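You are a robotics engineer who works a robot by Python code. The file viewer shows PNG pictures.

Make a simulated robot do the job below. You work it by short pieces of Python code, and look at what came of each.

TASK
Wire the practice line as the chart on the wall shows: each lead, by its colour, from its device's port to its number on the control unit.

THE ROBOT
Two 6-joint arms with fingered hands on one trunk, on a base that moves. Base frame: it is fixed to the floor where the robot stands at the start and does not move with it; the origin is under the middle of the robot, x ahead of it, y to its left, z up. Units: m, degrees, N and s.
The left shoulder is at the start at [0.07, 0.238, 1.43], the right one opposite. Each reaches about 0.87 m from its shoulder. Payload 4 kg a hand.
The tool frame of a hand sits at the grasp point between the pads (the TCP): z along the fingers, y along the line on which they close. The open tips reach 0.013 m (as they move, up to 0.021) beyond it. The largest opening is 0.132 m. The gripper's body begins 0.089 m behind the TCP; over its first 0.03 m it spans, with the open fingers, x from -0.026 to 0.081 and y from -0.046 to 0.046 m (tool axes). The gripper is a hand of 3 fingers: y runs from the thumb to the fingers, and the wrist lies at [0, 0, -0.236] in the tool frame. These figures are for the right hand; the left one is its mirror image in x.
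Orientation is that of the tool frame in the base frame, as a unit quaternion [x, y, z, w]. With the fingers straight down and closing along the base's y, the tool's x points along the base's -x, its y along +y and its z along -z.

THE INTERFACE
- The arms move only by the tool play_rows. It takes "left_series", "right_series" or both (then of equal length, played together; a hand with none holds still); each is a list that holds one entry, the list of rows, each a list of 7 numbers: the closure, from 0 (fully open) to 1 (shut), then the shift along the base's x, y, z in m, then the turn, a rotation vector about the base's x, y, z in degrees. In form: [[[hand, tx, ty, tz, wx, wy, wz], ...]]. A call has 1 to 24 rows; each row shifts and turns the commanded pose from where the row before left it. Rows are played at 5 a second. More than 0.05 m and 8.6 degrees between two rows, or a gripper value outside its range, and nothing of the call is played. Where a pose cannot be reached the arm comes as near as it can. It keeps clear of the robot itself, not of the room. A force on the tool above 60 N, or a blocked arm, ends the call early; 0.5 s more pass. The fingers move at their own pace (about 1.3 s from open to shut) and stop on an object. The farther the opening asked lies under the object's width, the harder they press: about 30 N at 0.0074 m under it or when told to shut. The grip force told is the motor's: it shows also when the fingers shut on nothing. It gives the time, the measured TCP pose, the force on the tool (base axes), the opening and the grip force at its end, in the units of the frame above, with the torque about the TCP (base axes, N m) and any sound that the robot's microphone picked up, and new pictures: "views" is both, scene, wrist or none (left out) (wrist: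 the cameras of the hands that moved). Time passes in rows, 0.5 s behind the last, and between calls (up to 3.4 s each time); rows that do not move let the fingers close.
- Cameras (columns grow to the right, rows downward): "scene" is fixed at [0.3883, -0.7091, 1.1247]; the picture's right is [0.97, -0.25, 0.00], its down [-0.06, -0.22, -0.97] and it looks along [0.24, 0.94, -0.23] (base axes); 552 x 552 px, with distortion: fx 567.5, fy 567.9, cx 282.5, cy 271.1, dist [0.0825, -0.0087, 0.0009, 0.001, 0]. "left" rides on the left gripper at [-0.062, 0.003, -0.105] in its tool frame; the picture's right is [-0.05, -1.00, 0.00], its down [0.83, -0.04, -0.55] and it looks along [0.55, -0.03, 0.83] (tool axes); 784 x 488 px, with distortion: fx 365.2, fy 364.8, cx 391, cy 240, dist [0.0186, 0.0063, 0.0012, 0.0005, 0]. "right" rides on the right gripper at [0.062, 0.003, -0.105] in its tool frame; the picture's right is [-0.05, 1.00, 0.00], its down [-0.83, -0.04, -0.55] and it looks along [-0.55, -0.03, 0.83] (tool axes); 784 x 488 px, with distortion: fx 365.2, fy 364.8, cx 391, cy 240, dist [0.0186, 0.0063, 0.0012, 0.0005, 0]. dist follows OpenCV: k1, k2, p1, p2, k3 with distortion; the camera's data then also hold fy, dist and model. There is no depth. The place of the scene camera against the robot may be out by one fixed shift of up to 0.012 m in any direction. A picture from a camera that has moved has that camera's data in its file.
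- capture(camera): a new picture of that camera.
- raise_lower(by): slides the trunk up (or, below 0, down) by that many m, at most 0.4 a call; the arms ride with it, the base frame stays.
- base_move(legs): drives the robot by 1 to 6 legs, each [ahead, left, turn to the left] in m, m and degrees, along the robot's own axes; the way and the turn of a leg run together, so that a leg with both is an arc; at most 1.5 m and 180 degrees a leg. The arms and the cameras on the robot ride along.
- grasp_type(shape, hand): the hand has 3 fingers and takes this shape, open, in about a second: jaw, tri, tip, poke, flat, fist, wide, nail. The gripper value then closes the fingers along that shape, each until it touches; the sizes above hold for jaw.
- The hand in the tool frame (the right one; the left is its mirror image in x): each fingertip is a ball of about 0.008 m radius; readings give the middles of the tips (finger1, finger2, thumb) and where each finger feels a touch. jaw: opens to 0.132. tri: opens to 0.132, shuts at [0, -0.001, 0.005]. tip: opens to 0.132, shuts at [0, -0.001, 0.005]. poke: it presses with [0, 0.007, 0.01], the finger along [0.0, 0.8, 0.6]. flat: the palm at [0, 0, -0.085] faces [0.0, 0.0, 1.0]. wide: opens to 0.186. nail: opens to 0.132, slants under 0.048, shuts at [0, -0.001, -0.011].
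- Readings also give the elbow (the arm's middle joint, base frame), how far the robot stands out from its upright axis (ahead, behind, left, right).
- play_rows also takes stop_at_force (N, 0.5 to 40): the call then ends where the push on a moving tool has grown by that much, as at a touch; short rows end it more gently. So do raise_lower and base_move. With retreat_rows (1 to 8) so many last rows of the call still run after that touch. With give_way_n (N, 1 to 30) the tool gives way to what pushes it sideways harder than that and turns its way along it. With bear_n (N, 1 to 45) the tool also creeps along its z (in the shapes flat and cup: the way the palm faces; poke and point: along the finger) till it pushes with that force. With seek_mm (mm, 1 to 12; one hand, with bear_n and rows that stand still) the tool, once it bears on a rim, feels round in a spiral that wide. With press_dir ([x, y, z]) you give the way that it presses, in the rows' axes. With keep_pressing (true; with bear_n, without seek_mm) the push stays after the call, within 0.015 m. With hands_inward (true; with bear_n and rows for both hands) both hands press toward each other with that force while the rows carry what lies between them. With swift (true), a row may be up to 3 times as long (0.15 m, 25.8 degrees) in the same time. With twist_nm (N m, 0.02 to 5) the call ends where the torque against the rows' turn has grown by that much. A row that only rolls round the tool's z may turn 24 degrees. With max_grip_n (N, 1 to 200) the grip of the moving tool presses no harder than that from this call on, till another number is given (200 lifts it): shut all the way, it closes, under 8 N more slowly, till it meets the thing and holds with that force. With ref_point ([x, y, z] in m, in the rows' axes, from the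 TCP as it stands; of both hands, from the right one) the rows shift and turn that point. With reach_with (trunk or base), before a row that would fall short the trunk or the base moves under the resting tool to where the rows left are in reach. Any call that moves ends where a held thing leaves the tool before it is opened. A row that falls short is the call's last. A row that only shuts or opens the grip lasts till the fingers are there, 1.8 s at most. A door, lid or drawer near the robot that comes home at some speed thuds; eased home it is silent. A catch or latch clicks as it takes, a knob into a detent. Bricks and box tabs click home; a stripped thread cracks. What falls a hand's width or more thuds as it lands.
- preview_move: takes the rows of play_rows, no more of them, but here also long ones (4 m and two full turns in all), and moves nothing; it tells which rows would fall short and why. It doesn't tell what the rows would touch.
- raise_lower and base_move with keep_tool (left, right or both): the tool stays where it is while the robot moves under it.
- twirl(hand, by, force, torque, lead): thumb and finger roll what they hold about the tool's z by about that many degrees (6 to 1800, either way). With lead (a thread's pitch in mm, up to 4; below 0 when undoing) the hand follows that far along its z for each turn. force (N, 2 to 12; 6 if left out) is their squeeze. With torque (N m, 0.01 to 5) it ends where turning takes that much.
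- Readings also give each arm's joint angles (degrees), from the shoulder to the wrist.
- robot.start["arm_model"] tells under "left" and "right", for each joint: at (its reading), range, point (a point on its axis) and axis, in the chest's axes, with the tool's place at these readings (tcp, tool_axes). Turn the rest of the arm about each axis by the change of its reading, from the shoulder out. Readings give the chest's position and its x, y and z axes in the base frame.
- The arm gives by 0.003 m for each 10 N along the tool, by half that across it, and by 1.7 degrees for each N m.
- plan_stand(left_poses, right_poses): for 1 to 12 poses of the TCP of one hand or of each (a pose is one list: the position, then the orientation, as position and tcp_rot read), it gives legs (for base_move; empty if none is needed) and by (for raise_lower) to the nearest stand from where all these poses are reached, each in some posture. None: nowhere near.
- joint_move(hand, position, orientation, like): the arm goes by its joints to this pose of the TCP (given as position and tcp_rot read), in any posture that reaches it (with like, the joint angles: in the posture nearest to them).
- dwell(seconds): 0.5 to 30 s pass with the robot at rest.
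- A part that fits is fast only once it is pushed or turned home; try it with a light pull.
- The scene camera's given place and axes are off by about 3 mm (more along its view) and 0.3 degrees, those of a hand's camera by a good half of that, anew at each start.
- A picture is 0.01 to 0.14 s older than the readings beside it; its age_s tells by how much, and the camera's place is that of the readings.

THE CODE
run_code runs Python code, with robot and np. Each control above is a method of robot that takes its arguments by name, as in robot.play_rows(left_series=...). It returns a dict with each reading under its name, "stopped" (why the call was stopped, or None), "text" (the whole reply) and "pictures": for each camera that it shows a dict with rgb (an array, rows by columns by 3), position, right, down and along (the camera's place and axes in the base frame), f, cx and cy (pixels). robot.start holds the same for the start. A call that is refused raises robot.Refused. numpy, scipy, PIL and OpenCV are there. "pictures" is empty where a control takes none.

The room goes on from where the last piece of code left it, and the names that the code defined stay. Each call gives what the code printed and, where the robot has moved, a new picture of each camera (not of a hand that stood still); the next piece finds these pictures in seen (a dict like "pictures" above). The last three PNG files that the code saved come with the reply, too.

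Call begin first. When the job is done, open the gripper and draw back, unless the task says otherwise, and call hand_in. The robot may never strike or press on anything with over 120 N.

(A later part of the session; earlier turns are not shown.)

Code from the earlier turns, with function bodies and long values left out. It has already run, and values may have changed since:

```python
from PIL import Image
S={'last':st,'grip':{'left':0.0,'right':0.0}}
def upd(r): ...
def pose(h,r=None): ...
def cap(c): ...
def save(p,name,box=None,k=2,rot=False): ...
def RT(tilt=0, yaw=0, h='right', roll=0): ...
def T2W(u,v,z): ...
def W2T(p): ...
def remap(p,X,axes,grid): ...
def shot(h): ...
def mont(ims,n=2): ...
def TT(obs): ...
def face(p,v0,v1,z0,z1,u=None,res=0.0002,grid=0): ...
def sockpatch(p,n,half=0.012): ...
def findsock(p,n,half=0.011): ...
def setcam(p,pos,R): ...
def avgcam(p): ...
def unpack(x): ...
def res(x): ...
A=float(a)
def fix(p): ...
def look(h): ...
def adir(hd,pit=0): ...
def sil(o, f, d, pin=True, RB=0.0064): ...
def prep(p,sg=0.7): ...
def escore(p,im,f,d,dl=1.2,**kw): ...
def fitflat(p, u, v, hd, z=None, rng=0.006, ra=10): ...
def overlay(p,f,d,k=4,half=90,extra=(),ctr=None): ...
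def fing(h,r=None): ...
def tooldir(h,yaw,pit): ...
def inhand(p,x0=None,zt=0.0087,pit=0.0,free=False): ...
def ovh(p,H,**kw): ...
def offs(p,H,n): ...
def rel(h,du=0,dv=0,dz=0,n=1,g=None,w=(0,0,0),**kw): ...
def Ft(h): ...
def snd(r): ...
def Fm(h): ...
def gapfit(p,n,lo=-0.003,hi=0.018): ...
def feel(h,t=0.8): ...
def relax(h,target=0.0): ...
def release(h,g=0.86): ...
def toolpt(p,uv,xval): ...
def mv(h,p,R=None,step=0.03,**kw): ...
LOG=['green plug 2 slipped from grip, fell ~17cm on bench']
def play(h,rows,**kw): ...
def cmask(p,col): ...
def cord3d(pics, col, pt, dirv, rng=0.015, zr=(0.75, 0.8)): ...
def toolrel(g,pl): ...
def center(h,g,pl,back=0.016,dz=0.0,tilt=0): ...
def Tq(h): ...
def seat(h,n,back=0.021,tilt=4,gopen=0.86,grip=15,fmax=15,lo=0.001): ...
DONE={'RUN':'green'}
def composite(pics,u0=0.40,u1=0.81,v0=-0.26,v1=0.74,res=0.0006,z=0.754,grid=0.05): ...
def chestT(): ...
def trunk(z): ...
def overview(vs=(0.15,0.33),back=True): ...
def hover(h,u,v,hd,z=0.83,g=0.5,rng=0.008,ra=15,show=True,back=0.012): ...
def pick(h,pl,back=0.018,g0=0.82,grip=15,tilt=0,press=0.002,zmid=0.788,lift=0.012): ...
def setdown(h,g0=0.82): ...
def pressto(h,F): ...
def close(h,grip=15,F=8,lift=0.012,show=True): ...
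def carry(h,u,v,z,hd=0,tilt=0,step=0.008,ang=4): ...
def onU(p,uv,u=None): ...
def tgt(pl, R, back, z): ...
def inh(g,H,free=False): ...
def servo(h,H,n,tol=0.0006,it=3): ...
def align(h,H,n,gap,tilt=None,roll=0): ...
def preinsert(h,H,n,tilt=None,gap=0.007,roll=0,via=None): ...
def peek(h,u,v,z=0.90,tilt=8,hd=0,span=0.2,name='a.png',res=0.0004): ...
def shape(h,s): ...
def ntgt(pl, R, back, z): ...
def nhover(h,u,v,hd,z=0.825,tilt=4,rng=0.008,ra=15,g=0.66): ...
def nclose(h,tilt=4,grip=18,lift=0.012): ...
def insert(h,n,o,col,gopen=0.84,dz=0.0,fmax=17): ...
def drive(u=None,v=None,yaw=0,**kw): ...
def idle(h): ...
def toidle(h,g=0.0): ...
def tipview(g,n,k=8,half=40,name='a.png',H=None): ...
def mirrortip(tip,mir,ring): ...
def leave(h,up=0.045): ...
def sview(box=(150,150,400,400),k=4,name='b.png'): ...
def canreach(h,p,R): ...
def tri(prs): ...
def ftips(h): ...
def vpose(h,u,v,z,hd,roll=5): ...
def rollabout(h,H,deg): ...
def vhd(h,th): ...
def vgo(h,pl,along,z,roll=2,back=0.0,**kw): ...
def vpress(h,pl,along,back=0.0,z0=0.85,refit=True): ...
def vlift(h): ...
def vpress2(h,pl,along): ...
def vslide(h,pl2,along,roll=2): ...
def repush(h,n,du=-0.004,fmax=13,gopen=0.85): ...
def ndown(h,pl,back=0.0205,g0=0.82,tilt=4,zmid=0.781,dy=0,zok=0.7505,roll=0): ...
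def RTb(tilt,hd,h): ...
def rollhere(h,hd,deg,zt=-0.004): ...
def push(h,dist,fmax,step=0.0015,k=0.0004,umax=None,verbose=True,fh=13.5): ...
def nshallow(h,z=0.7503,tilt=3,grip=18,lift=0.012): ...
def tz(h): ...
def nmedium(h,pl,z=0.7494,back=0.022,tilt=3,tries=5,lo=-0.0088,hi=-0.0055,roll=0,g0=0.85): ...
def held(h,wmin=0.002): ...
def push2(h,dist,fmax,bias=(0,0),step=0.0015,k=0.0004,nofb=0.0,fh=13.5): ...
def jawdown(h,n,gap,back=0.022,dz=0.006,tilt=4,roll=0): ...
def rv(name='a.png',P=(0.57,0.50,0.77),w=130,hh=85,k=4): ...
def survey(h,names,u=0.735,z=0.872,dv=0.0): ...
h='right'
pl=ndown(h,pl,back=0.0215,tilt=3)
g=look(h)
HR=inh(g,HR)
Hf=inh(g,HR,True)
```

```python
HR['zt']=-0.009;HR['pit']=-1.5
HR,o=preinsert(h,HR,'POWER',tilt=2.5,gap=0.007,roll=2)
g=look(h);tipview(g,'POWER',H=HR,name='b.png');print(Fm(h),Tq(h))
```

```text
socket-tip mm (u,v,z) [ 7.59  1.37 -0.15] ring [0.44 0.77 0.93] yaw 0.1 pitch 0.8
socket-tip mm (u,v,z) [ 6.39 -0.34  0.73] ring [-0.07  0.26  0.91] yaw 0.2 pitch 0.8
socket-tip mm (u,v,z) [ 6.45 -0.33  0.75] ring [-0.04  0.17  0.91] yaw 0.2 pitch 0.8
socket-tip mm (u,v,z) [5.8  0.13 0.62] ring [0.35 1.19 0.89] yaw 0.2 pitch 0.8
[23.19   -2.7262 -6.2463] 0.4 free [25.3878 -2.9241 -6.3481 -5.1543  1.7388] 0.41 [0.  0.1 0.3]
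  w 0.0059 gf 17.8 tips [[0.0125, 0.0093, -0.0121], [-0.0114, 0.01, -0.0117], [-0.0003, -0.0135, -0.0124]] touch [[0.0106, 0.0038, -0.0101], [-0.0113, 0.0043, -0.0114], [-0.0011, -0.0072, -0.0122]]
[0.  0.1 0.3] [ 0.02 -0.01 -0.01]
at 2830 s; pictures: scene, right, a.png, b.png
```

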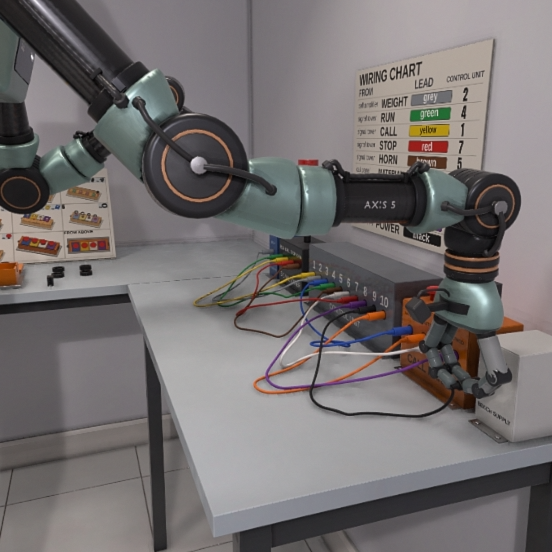

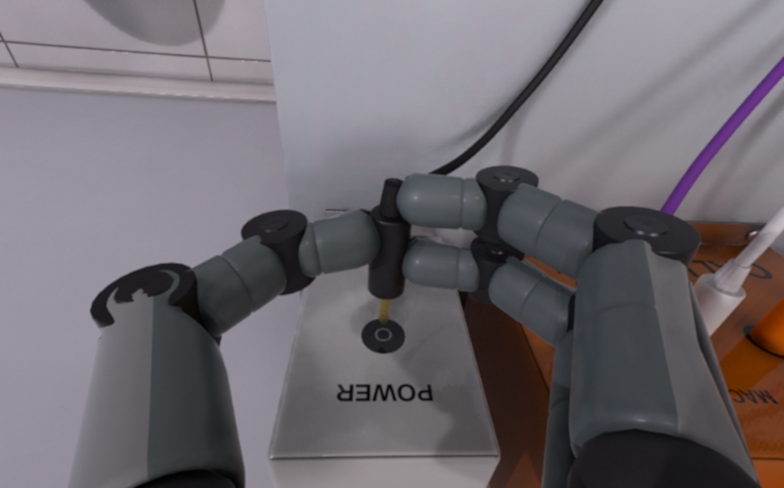

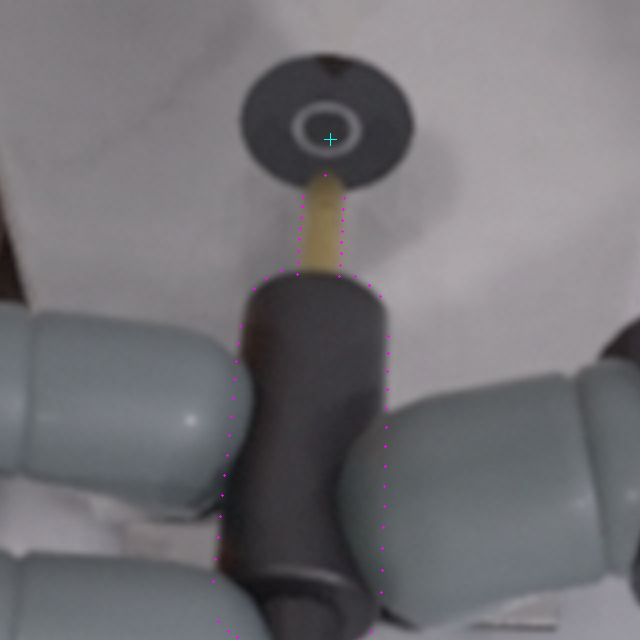

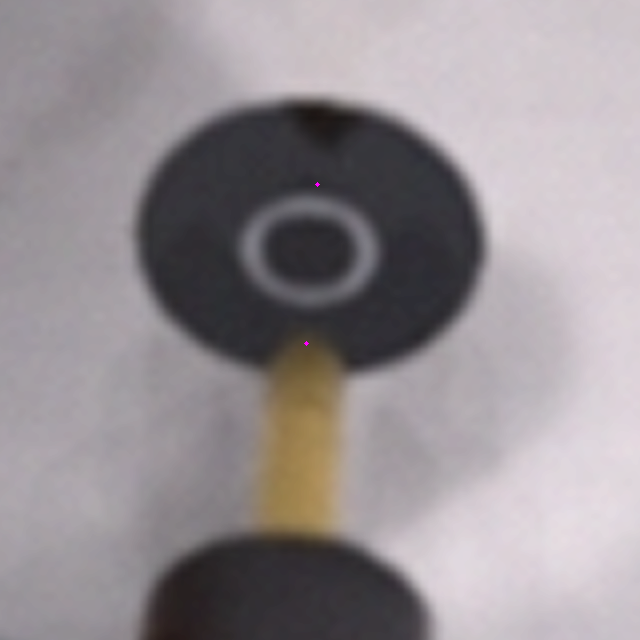

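```python
o=mirrortip((308,335),(323,150),(309,251))
rel(h,0,o[1],o[2]*0.8)
ok=insert(h,'POWER',o,'black',gopen=0.86,dz=0,fmax=22);print(ok)
```

```text
socket-tip [ 6.75  0.34 -0.67]
   754.4:-0,0,-0 754.9:-0,0,-0 756.4:-0,0,-0 758.1:-0,0,-0 759.6:-1,-0,0 761.2:-2,0,-0 T [-0.01  0.    0.  ]
HEARD snap
   762.2:-3,1,-0 763.4:-4,0,0 765.6:-3,0,-0 765.3:-3,0,-0 766.6:-4,0,0 767.1:-5,0,0 768.0:-7,-0,1 769.7:-9,0,1 769.5:-11,1,1 769.9:-12,0,2 773.2:-9,-0,0 SNAP 773.6:-9,0,0 774.2:-10,0,0 774.5:-14,0,2 T [-0.02 -0.17 -0.03]
final gap [-2.2957  1.4481 -0.3045] 0.49
True
at 2854 s; pictures: scene, right, a.png
```

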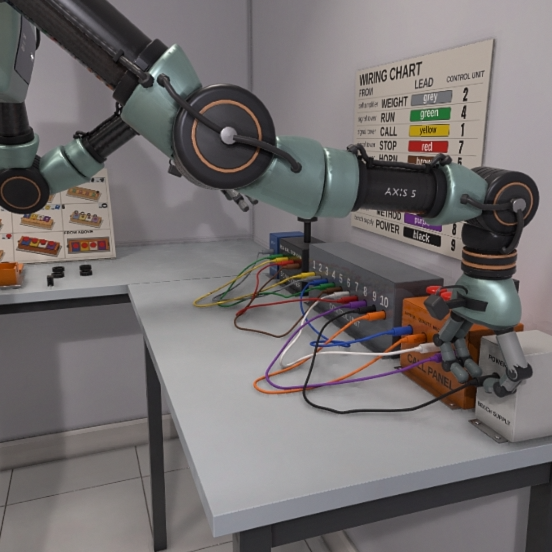

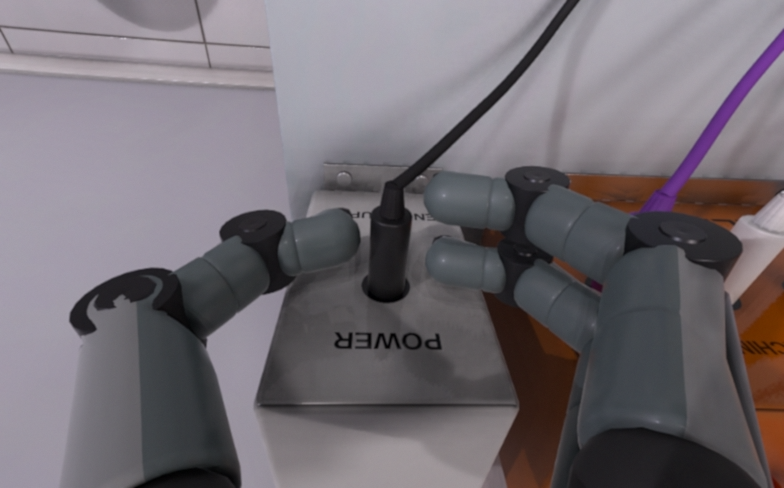

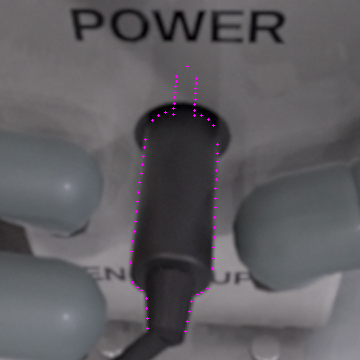

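```python
repush(h,'POWER',du=-0.002,fmax=17,gopen=0.86)
leave(h,0.05);rel(h,du=-0.035,n=3)
shape(h,'jaw')
sv=survey(h,['POWER','METHOD','MACHINE'],z=0.875)
im1=np.array(Image.open('a.png'))
rel(h,du=-0.03,n=2);drive(u=0.15,v=0.22)
sv=survey(h,['QUALITY','MATERIAL'],z=0.875)
im2=np.array(Image.open('a.png'));save(np.hstack([im1,im2]),'a.png',k=1)
```

```text
[ 0.7711 -0.2021  0.8105] Fm [-0.3  0.3  0.2] T [ 0.03 -0.02  0.04] gf 14.7 w 0.0052 []
   771.3:-2,1,-0 771.5:-5,-0,1 771.8:-9,0,1 771.8:-12,0,1 772.2:-14,0,1 773.7:-17,1,2 775.0:-15,1,1 775.1:-16,0,1 T [ 0.02 -0.11 -0.1 ]
gap before [-1.139  -0.0236 -0.2871] after [-0.9093  0.4176 -0.3926] 0.5 snap False
POWER [-3.15 -0.   -0.15] 0.58
METHOD [-0.77  0.45  0.22] 0.57
MACHINE [-0.16  0.6  -0.25] 0.6
base [0.148  0.2269] -0.1 None
QUALITY [-1.09 -0.33  0.13] 0.46
MATERIAL [-1.22  0.31  0.04] 0.65
at 2884 s; pictures: scene, right, left, a.png
```

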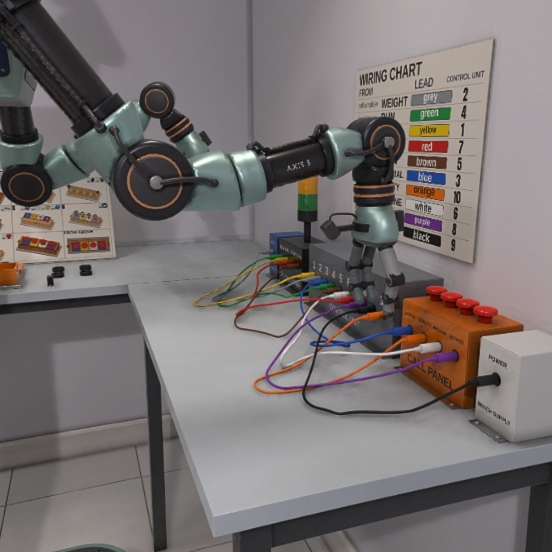

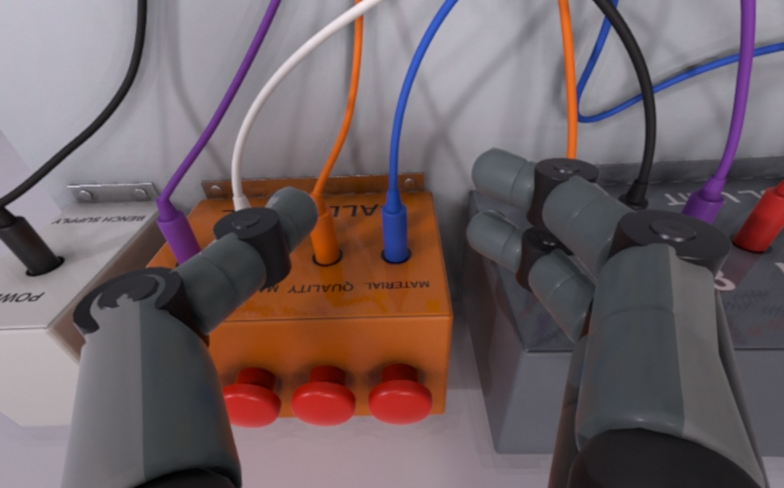

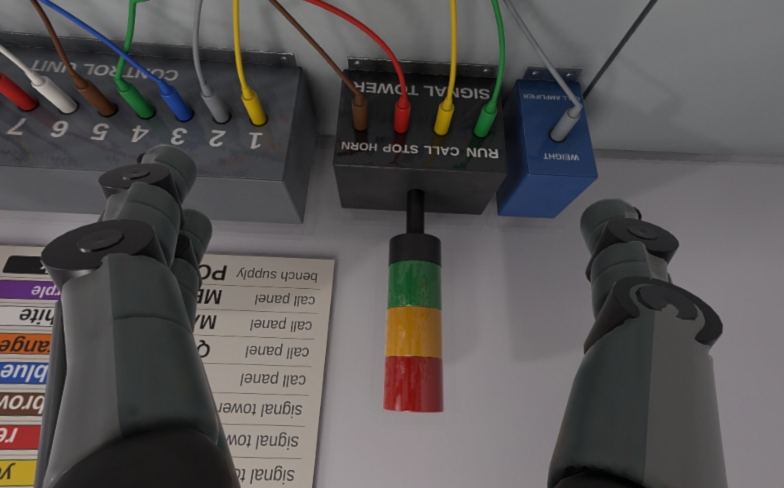

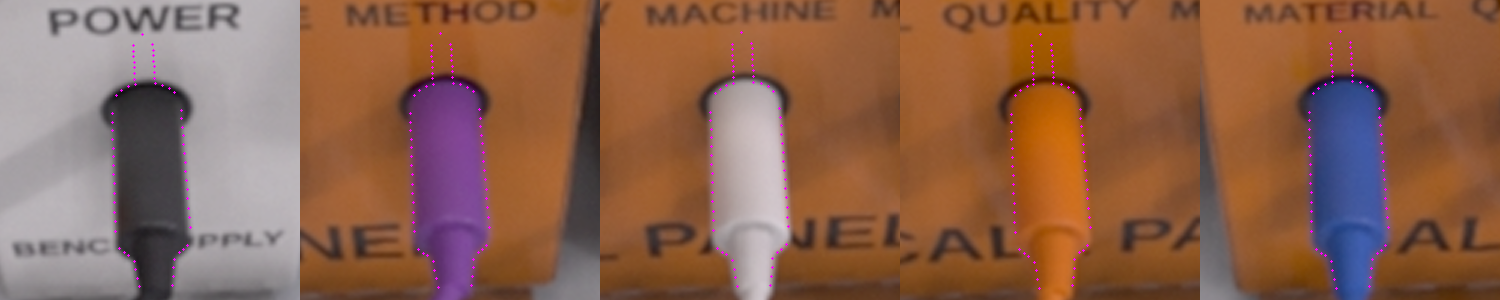

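```python
rel(h,du=-0.05,dz=0.04,n=3);toidle(h)
drive(u=0.15,v=0.06)
h='left';mv(h,T2W(0.70,0.38,0.92),RT(8,A,h),g=0.6)
sv=survey(h,['1','2','3','4','5'],z=0.875)
```

```text
base [0.155  0.0576] -0.3 None
1 [-0.27 -0.42 -0.05] 0.56
2 [-0.67  0.1  -0.73] 0.35
3 [-0.06  0.39 -0.17] 0.44
4 [-0.95  0.28  0.52] 0.42
5 [-0.19  0.42  0.22] 0.4
at 2897 s; pictures: scene, right, left, a.png
```

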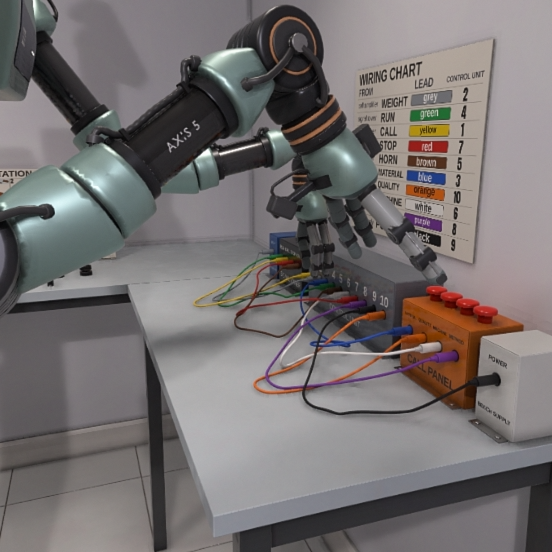

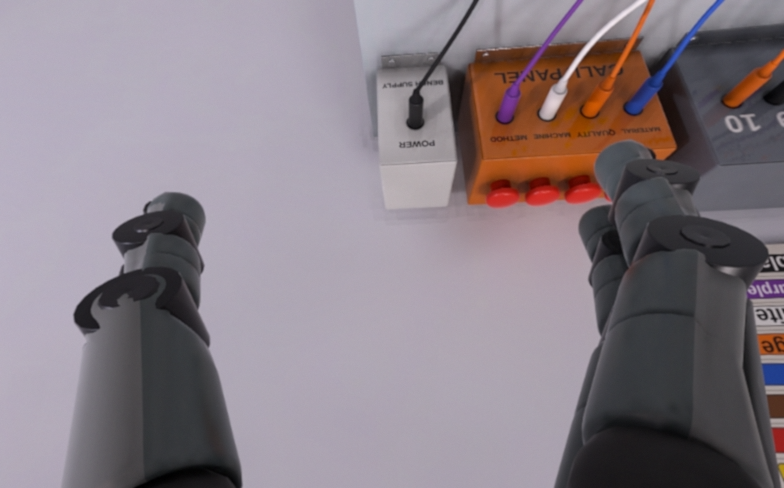

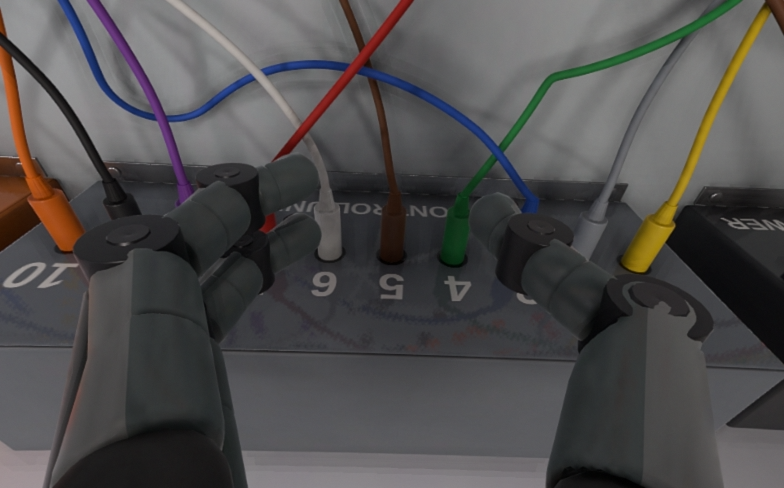

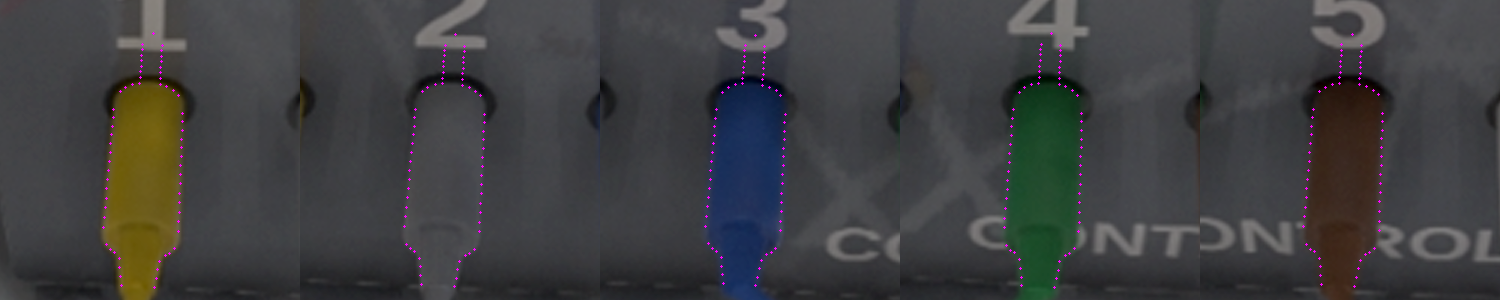

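```python
rel(h,du=-0.05,dz=0.05,n=3);toidle(h)
OV=overview(vs=(0.15,0.33));save(composite(OV),'b.png',k=1)
drive(u=-0.02,v=0.15);upd(robot.dwell(seconds=5))
sc=cap('scene');s0=robot.start['pictures']['scene']['rgb']
save(np.hstack([s0,sc['rgb']]),'a.png',k=1.5)
save(sc,'c.png',box=(170,30,552,450),k=2.8)
print(DONE,len(DONE)); print(LOG); print(S['last']['left_gripper_width'], S['last']['right_gripper_width'])
```

```text
base [0.0727 0.1493] -0.3 None
base [0.0825 0.3324] -0.1 None
base [-0.0177  0.1525] -0.2 None
{'RUN': 'green', '4': 'green', '2': 'grey', 'WEIGHT': 'grey', 'CALL': 'yellow', '1': 'yellow', '10': 'orange', 'HORN': 'brown', '5': 'brown', 'QUALITY': 'orange', 'MATERIAL': 'blue', '3': 'blue', 'MACHINE': 'white', '6': 'white', 'METHOD': 'purple', 'STOP': 'red', '7': 'red', '8': 'purple', '9': 'black', 'POWER': 'black'} 20
['green plug 2 slipped from grip, fell ~17cm on bench', 'pinching green cord left a bend in it', 'grey plug slipped from grip, fell ~6cm on bench', 'knuckles pressed on neighbouring seated plugs (grey 2, green 4) with up to ~10 N while inserting blue into 3', 'front knuckle leaned on the control unit face with ~12 N while red snapped into 7', 'purple plug wedged between two fingertips while being slid, fell back <=5 cm onto the bench']
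0.1312 0.132
at 2920 s; pictures: scene, right, left, b.png, a.png, c.png
```

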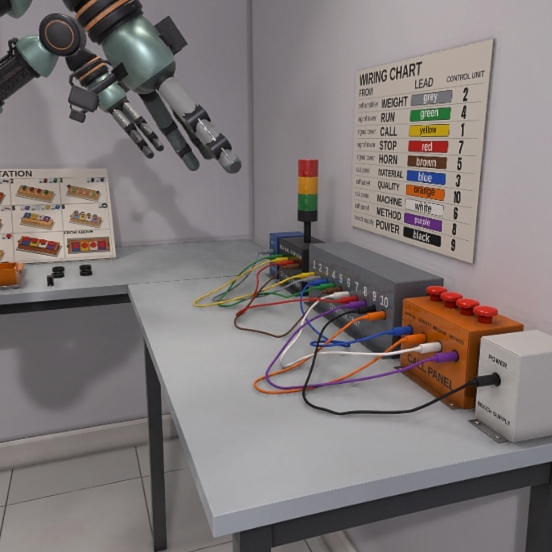

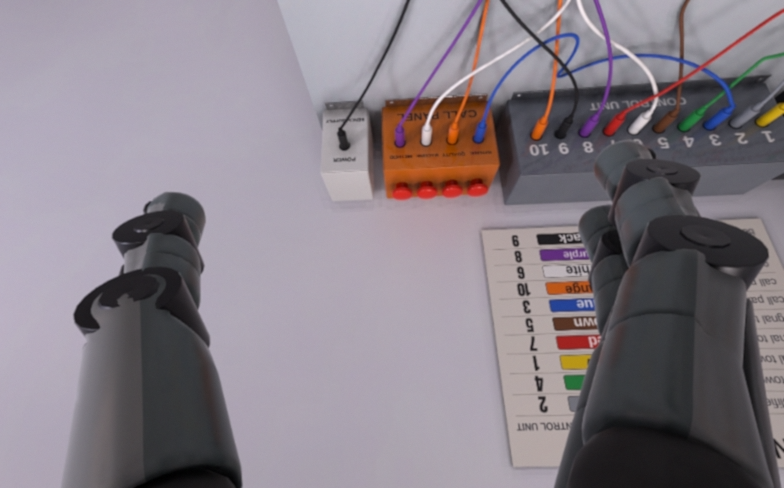

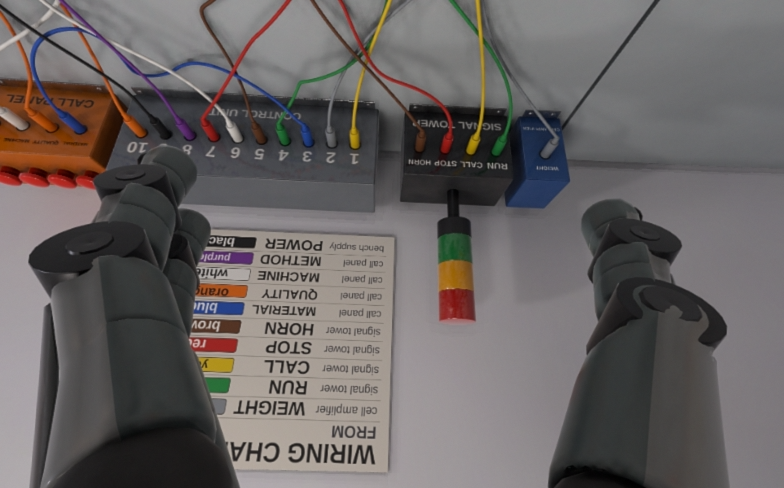

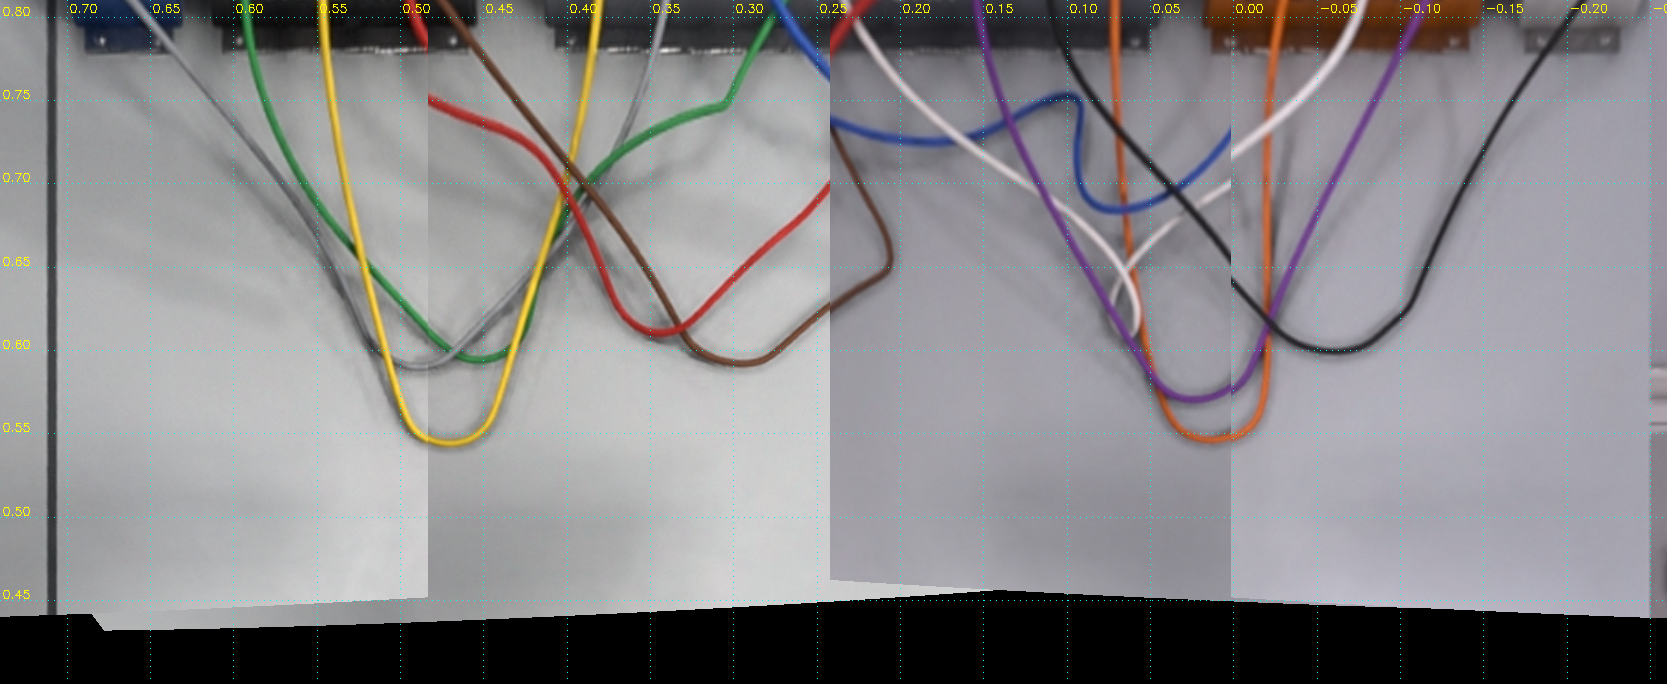

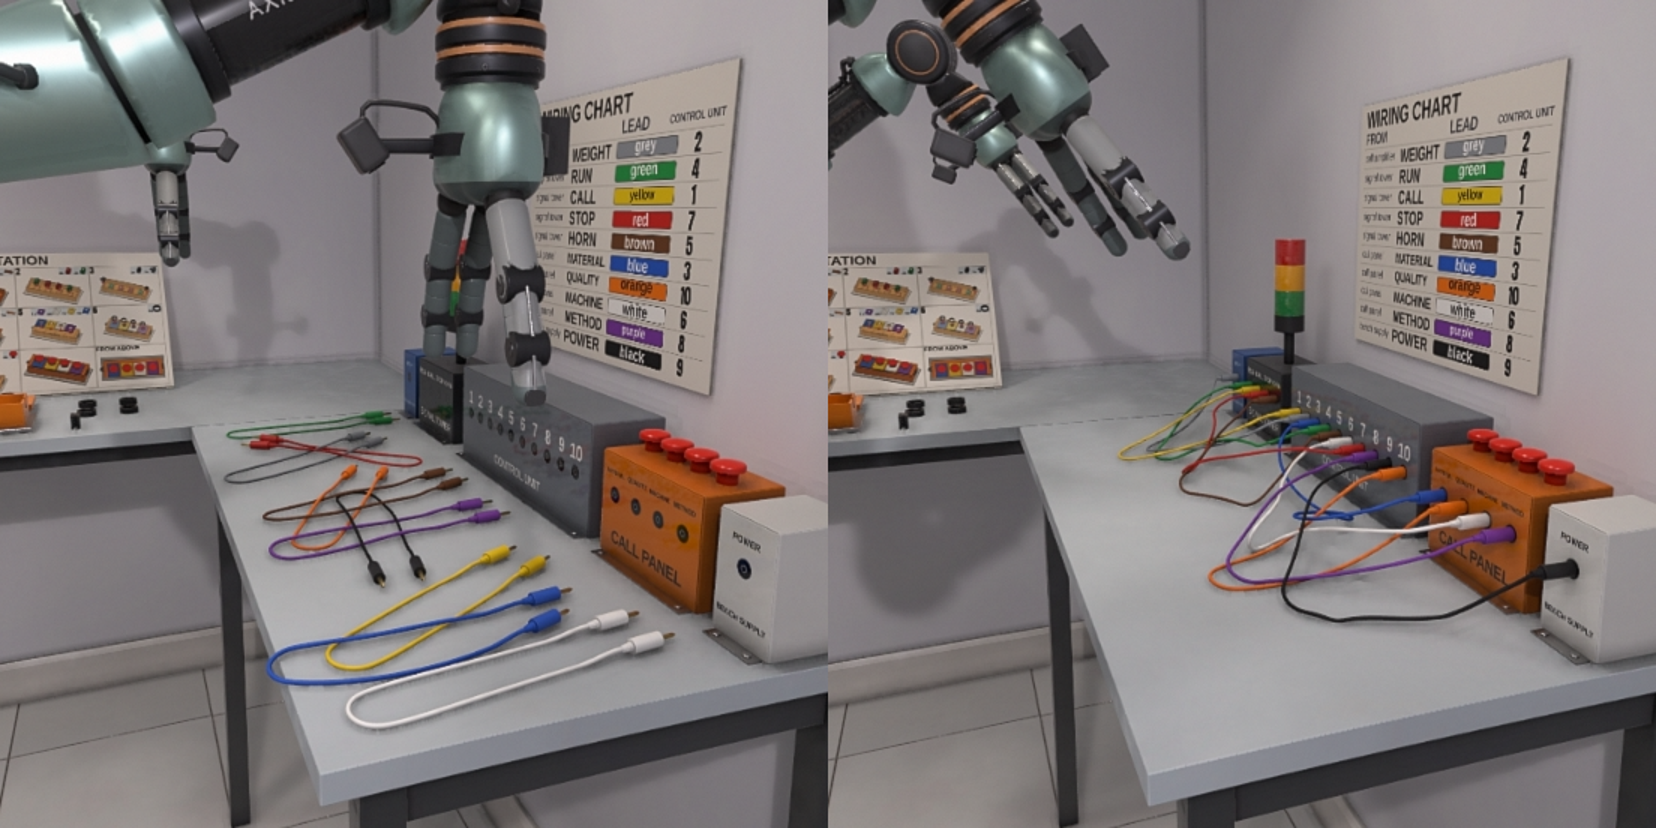

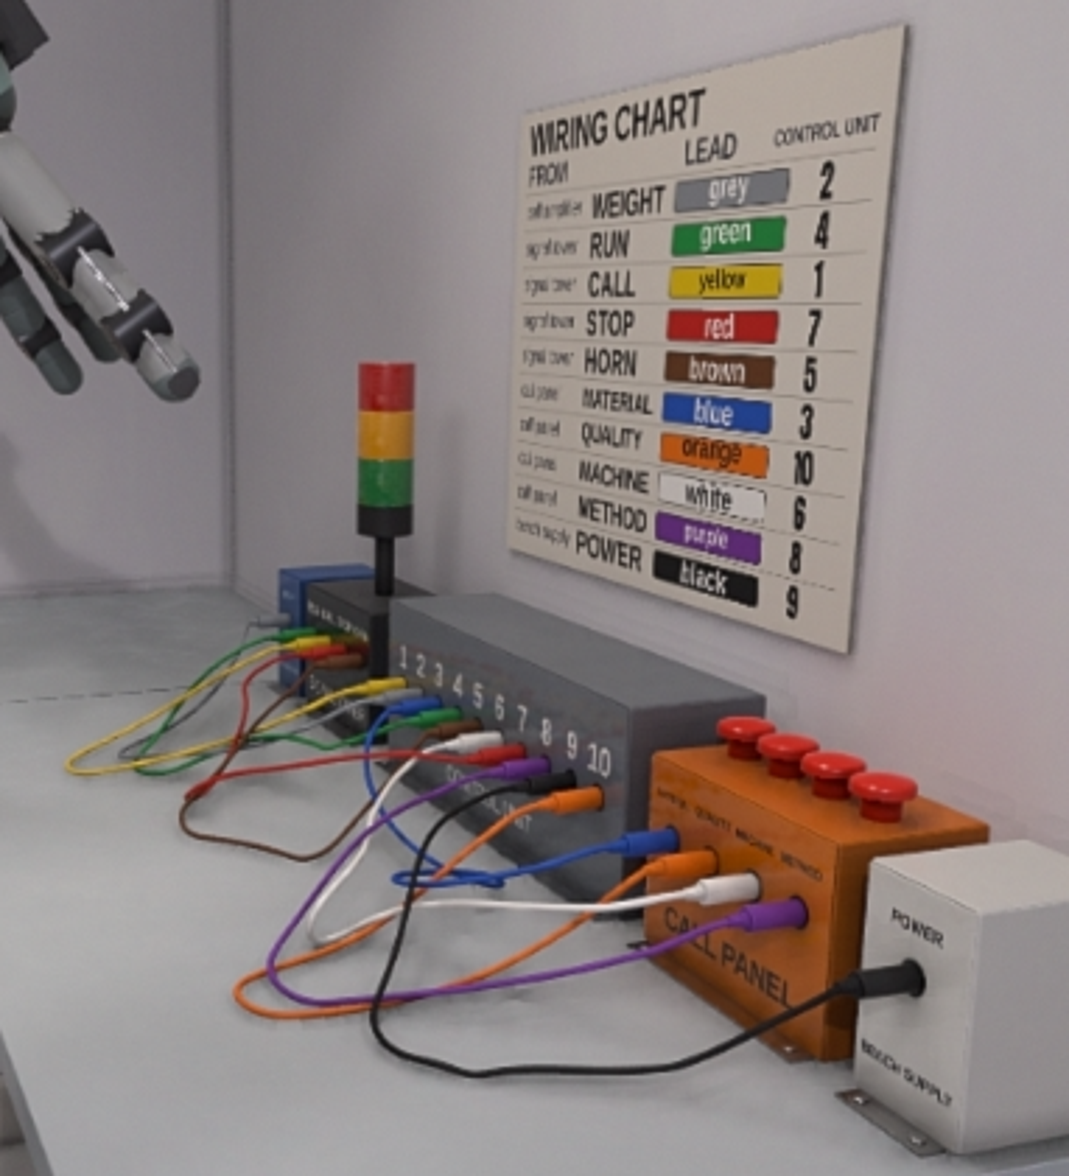

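Request:
hand_in()

```text
Handed in.
```

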